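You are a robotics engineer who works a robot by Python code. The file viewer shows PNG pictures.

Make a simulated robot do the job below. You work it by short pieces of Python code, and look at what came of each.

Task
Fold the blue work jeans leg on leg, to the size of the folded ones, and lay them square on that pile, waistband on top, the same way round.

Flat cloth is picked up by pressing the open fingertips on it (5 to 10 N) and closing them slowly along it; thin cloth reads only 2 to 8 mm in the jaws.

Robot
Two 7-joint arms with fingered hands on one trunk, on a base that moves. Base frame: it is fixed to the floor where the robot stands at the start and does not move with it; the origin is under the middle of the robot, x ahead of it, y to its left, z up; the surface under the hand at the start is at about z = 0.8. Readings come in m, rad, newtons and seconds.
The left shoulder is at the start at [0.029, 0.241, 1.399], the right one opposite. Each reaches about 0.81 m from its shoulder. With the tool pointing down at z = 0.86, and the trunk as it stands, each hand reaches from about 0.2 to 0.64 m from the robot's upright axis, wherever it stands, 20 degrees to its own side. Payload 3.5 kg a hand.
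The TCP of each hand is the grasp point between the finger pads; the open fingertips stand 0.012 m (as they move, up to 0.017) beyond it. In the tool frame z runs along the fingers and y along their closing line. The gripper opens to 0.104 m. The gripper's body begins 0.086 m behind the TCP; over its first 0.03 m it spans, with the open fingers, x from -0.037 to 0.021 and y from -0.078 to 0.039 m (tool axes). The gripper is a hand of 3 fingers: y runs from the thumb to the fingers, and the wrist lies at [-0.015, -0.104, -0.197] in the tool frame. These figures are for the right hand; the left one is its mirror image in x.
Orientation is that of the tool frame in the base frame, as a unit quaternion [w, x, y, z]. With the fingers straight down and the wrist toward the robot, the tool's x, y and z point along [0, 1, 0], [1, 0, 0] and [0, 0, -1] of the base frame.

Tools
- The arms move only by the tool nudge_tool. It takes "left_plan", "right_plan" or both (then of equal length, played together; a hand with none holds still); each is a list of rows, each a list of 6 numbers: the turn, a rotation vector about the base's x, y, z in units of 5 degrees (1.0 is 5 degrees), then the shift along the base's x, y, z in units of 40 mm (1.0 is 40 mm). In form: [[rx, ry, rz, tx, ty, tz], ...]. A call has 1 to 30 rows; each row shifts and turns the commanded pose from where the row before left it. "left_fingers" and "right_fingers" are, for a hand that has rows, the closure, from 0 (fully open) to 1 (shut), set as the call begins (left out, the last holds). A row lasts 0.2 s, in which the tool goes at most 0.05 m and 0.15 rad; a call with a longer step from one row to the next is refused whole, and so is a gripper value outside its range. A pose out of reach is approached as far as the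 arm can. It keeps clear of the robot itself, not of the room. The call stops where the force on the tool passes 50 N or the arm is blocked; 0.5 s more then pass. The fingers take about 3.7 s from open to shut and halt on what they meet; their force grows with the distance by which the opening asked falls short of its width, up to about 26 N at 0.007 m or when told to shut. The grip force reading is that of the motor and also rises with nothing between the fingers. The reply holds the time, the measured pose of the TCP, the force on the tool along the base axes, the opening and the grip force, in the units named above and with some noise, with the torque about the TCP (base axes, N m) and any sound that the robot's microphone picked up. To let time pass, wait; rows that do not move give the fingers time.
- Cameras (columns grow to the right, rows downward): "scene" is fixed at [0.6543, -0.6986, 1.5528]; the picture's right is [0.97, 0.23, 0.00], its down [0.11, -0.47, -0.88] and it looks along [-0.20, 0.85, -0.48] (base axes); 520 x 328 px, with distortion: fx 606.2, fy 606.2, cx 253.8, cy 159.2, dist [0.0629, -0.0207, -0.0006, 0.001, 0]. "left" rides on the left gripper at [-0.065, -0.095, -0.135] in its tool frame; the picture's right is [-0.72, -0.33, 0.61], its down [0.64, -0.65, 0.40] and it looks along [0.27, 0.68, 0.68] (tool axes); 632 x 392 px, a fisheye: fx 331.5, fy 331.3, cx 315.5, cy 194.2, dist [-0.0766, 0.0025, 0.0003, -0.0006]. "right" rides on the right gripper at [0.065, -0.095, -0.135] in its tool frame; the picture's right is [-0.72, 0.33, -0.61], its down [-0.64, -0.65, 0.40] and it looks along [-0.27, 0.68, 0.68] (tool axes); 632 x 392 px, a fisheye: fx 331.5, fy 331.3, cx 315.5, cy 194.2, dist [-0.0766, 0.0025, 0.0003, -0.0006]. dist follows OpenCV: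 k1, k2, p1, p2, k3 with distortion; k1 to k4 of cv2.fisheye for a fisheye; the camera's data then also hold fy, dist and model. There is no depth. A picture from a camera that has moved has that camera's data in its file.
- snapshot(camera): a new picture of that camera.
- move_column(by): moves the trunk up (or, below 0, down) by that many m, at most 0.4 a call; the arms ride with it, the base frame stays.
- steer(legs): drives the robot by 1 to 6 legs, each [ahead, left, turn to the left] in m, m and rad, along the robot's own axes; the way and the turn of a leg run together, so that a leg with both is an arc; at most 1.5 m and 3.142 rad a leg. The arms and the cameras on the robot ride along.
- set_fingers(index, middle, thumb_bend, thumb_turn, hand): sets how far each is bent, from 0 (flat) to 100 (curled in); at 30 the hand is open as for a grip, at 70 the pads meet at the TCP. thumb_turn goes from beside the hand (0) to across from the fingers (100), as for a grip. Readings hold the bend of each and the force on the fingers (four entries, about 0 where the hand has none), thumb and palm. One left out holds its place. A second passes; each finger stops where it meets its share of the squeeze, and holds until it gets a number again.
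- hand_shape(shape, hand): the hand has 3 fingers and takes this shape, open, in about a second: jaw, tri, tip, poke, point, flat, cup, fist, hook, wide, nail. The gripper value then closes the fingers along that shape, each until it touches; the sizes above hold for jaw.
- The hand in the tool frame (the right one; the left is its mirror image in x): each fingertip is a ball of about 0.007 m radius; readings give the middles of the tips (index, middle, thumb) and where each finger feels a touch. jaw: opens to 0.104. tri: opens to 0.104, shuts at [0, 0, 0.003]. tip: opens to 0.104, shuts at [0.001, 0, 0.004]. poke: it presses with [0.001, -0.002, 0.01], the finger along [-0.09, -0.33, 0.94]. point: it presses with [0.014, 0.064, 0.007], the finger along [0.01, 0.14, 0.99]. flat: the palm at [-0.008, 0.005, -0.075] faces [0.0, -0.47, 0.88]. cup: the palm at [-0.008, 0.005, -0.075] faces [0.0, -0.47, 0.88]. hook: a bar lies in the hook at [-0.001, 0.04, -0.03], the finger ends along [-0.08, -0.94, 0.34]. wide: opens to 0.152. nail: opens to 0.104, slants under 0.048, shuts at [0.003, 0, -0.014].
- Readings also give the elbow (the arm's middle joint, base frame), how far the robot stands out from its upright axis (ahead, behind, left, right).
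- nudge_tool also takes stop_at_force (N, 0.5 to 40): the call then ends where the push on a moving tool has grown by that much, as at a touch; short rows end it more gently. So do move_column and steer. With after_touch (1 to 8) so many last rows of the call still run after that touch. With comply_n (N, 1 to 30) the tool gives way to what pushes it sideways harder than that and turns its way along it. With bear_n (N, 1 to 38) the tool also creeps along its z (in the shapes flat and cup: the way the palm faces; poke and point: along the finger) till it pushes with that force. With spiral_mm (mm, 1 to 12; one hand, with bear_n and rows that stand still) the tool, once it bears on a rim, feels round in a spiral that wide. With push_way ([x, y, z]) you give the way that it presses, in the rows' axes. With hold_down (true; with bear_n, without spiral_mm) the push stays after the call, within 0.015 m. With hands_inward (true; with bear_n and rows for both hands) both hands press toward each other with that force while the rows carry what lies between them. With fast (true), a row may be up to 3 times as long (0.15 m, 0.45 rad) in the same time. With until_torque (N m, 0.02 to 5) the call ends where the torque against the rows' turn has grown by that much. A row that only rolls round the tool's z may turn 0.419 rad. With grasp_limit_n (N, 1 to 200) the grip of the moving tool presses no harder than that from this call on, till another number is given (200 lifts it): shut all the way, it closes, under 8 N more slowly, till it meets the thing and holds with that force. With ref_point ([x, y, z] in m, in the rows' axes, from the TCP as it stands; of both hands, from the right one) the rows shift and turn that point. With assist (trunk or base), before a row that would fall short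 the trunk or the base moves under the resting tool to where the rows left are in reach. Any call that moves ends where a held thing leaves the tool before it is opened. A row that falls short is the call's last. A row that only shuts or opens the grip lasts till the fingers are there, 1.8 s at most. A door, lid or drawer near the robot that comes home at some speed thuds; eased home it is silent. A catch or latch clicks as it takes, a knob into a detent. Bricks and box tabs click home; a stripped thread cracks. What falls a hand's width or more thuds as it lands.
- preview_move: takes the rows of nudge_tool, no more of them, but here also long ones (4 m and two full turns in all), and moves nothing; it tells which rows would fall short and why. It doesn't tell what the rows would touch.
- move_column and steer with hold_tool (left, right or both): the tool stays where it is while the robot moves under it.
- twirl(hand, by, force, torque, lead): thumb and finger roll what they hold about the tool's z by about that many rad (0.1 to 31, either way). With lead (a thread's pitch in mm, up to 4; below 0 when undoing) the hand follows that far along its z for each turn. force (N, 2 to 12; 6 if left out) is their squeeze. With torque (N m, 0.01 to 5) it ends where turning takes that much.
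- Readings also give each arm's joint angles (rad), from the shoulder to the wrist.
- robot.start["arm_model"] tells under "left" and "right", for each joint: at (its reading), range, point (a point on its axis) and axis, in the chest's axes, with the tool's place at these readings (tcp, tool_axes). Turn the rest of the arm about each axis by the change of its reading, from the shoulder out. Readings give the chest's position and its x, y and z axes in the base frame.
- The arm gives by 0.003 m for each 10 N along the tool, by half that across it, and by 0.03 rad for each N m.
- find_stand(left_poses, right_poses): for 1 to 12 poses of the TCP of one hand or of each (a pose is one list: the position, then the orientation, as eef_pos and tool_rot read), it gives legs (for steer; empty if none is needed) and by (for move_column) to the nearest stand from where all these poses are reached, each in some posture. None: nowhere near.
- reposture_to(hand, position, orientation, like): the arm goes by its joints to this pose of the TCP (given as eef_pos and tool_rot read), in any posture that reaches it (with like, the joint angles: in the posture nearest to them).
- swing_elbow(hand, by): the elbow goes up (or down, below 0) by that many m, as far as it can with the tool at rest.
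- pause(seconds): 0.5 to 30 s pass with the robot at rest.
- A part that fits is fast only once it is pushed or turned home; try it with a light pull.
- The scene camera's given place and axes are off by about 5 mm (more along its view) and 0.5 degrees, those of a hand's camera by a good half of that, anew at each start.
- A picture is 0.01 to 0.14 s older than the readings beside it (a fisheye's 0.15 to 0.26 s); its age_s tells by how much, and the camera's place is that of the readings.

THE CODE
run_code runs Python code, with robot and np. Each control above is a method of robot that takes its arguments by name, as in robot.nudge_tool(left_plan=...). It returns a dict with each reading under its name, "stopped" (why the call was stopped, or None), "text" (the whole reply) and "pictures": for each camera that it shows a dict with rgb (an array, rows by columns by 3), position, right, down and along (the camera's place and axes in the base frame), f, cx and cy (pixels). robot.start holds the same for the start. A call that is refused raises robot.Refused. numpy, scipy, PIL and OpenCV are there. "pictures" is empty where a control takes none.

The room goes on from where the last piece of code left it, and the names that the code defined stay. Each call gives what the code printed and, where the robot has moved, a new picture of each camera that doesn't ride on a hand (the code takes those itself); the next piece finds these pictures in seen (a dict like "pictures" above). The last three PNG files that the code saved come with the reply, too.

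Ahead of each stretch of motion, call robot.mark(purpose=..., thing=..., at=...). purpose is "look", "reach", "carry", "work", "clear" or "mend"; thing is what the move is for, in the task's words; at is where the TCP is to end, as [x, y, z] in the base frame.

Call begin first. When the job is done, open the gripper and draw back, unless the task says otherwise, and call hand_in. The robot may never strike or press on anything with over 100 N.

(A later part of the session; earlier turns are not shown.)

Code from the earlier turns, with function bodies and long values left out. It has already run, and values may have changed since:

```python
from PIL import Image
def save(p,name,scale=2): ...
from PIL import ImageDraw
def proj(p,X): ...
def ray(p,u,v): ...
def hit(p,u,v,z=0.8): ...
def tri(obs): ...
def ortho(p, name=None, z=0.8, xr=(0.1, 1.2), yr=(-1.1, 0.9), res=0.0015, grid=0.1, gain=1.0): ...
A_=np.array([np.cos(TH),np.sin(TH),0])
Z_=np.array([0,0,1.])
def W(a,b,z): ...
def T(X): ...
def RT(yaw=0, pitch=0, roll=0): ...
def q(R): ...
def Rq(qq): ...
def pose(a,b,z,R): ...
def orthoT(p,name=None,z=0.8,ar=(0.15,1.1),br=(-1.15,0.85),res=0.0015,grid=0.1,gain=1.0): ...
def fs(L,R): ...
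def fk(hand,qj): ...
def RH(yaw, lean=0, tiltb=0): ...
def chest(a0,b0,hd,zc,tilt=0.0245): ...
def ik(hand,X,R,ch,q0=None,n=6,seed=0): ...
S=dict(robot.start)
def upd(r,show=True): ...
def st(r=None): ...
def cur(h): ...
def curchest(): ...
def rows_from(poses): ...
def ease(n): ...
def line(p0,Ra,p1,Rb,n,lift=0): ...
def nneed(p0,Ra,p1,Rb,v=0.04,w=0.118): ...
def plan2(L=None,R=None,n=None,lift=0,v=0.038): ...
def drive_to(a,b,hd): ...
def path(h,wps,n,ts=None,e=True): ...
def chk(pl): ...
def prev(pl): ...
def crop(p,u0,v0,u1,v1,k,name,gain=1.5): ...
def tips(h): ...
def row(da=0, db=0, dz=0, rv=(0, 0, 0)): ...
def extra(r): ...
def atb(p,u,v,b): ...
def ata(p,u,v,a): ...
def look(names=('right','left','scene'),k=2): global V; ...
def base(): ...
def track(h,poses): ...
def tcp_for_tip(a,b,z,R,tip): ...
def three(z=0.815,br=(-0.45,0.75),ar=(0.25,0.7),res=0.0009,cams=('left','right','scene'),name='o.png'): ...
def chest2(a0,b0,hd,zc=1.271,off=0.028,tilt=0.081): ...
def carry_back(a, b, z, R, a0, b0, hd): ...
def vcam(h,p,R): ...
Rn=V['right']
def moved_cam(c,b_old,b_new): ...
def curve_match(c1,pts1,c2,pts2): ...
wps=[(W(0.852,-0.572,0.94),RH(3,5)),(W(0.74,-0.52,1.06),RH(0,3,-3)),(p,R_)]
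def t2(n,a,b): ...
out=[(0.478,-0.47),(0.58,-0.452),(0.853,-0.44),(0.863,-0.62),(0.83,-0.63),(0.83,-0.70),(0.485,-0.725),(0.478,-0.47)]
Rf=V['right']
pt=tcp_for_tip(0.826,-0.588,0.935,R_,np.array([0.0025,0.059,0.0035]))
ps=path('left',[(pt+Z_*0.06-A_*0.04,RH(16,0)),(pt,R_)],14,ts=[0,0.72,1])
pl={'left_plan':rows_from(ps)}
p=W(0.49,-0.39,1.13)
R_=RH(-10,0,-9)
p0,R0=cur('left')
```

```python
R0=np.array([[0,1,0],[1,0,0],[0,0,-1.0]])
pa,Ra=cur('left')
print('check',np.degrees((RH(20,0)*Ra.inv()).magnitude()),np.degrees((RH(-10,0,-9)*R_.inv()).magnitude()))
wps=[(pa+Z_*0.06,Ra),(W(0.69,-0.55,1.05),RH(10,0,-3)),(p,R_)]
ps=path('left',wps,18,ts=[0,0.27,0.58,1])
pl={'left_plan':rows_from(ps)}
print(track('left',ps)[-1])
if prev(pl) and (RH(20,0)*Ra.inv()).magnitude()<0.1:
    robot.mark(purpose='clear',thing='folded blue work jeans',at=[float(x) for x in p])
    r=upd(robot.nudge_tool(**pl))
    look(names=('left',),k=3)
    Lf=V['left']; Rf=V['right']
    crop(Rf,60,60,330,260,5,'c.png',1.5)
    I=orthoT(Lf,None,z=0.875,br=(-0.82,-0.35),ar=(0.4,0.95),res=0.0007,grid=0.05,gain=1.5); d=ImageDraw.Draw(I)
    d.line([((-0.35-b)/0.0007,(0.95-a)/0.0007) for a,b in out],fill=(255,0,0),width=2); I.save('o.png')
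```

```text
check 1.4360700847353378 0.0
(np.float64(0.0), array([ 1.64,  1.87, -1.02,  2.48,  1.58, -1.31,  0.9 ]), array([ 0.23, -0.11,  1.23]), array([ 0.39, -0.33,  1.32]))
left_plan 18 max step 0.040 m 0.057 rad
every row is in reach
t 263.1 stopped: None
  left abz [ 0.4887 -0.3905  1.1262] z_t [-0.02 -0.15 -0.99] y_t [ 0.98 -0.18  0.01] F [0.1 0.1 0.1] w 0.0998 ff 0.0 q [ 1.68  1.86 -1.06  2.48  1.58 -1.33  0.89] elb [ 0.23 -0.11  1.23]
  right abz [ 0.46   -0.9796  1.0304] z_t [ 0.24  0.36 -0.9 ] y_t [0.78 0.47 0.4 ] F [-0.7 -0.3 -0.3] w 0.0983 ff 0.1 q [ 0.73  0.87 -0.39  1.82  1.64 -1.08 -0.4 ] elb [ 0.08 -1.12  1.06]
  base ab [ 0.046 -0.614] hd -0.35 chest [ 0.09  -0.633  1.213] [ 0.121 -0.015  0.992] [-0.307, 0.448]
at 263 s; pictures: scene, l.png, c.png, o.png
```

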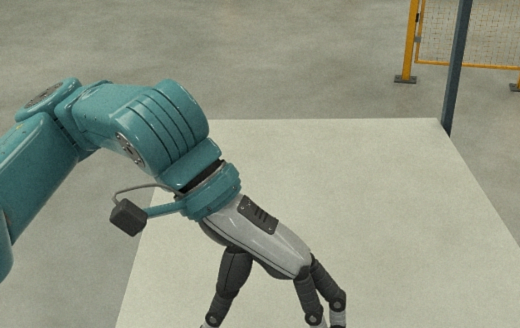

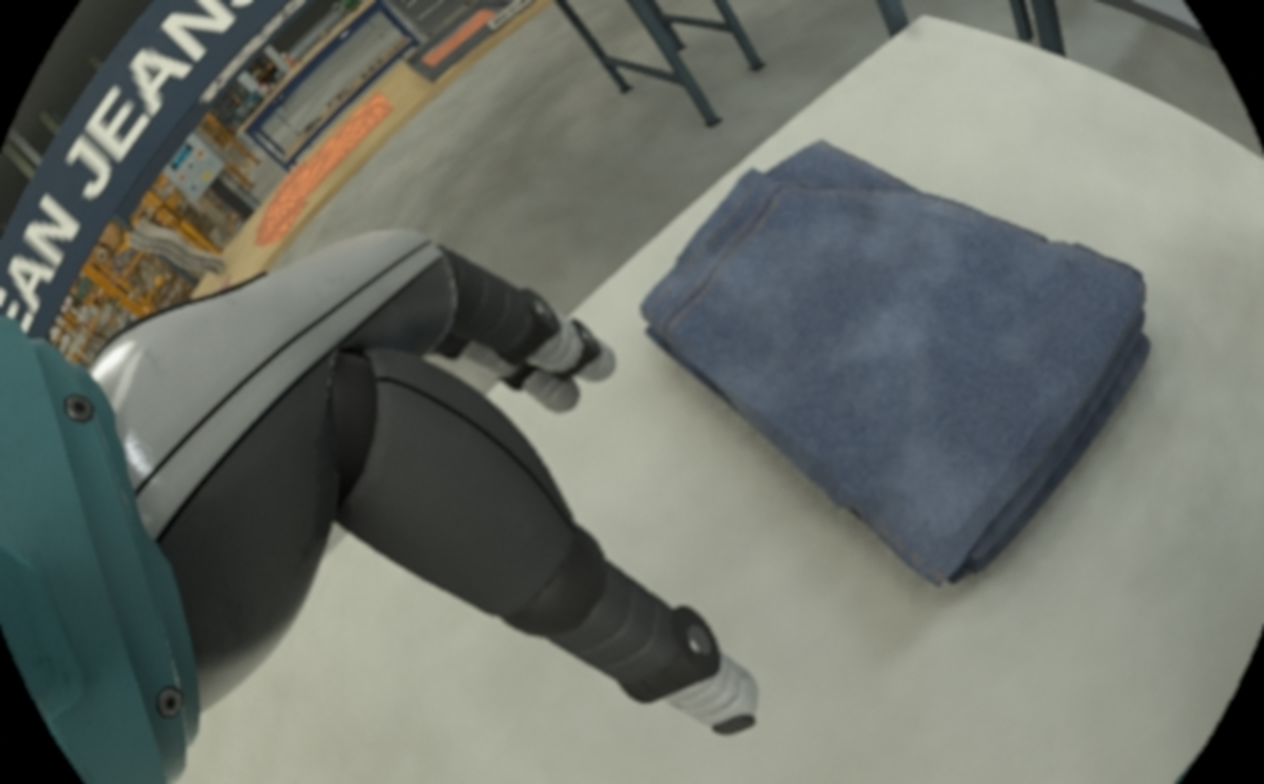

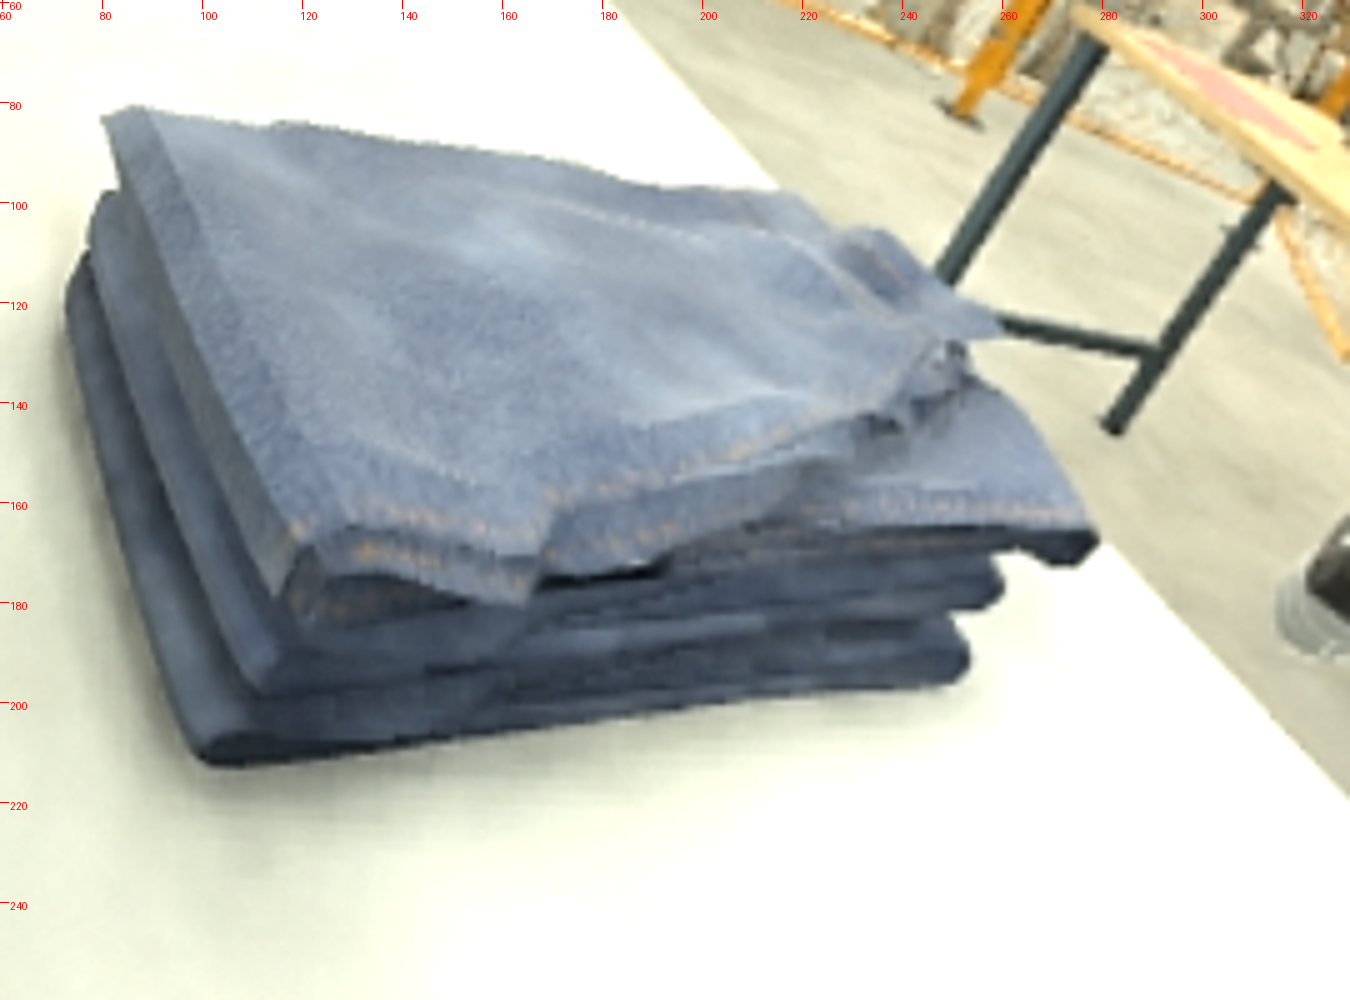

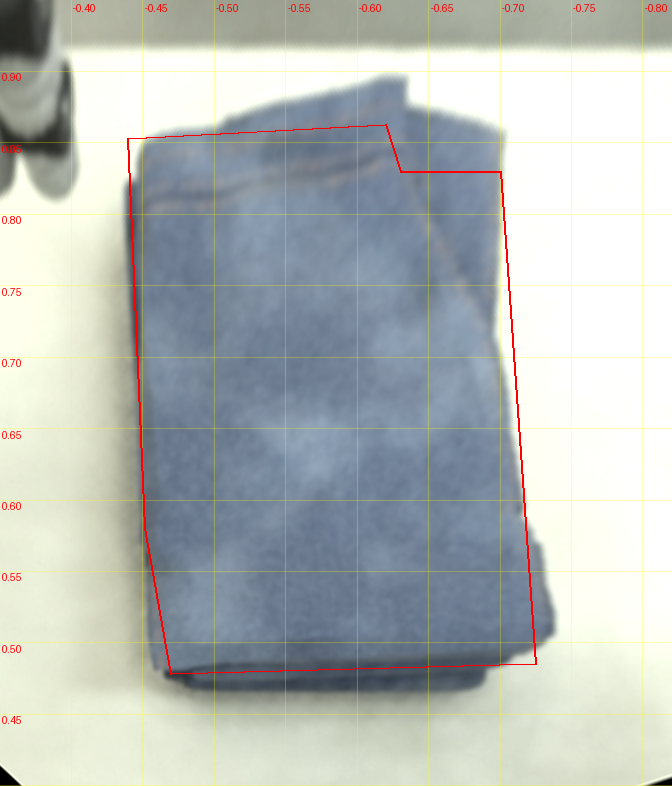

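```python
t2('waistband right corner',(377,85),(260,126))
t2('waistband left',(321,154),(218,98))
t2('far fold right corner',(411,70.5),(279,167))
t2('near left',(469,292),(80,83))
t2('near right',(571,137),(119,166))
print(S['left_grip_width'],S['right_grip_width'])
Is=[np.array(orthoT(c_,z=z_,br=(-0.8,-0.38),ar=(0.4,0.93),res=0.001,grid=0.05,gain=1.5)) for c_,z_ in ((Rn,0.84),(Lf,0.878))]
Image.fromarray(np.hstack(Is)).save('o.png')
```

```text
waistband right corner [ 0.84  -0.611  0.911] 0.0048
waistband left [ 0.838 -0.451  0.882] 0.0004
far fold right corner [ 0.852 -0.7    0.873] 0.0056
near left [ 0.479 -0.458  0.871] 0.0087
near right [ 0.493 -0.722  0.888] 0.0158
0.0998 0.0983
at 263 s; pictures: o.png
```

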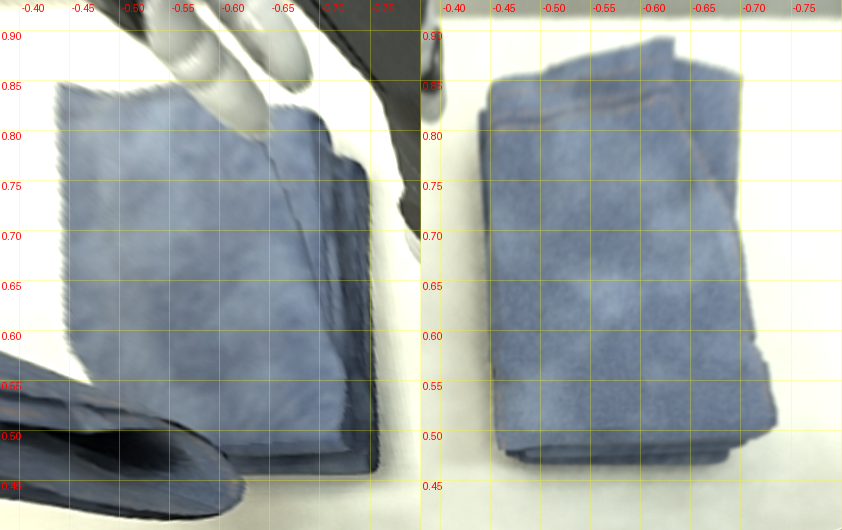

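Request:
hand_in()

```text
Handed in.
```

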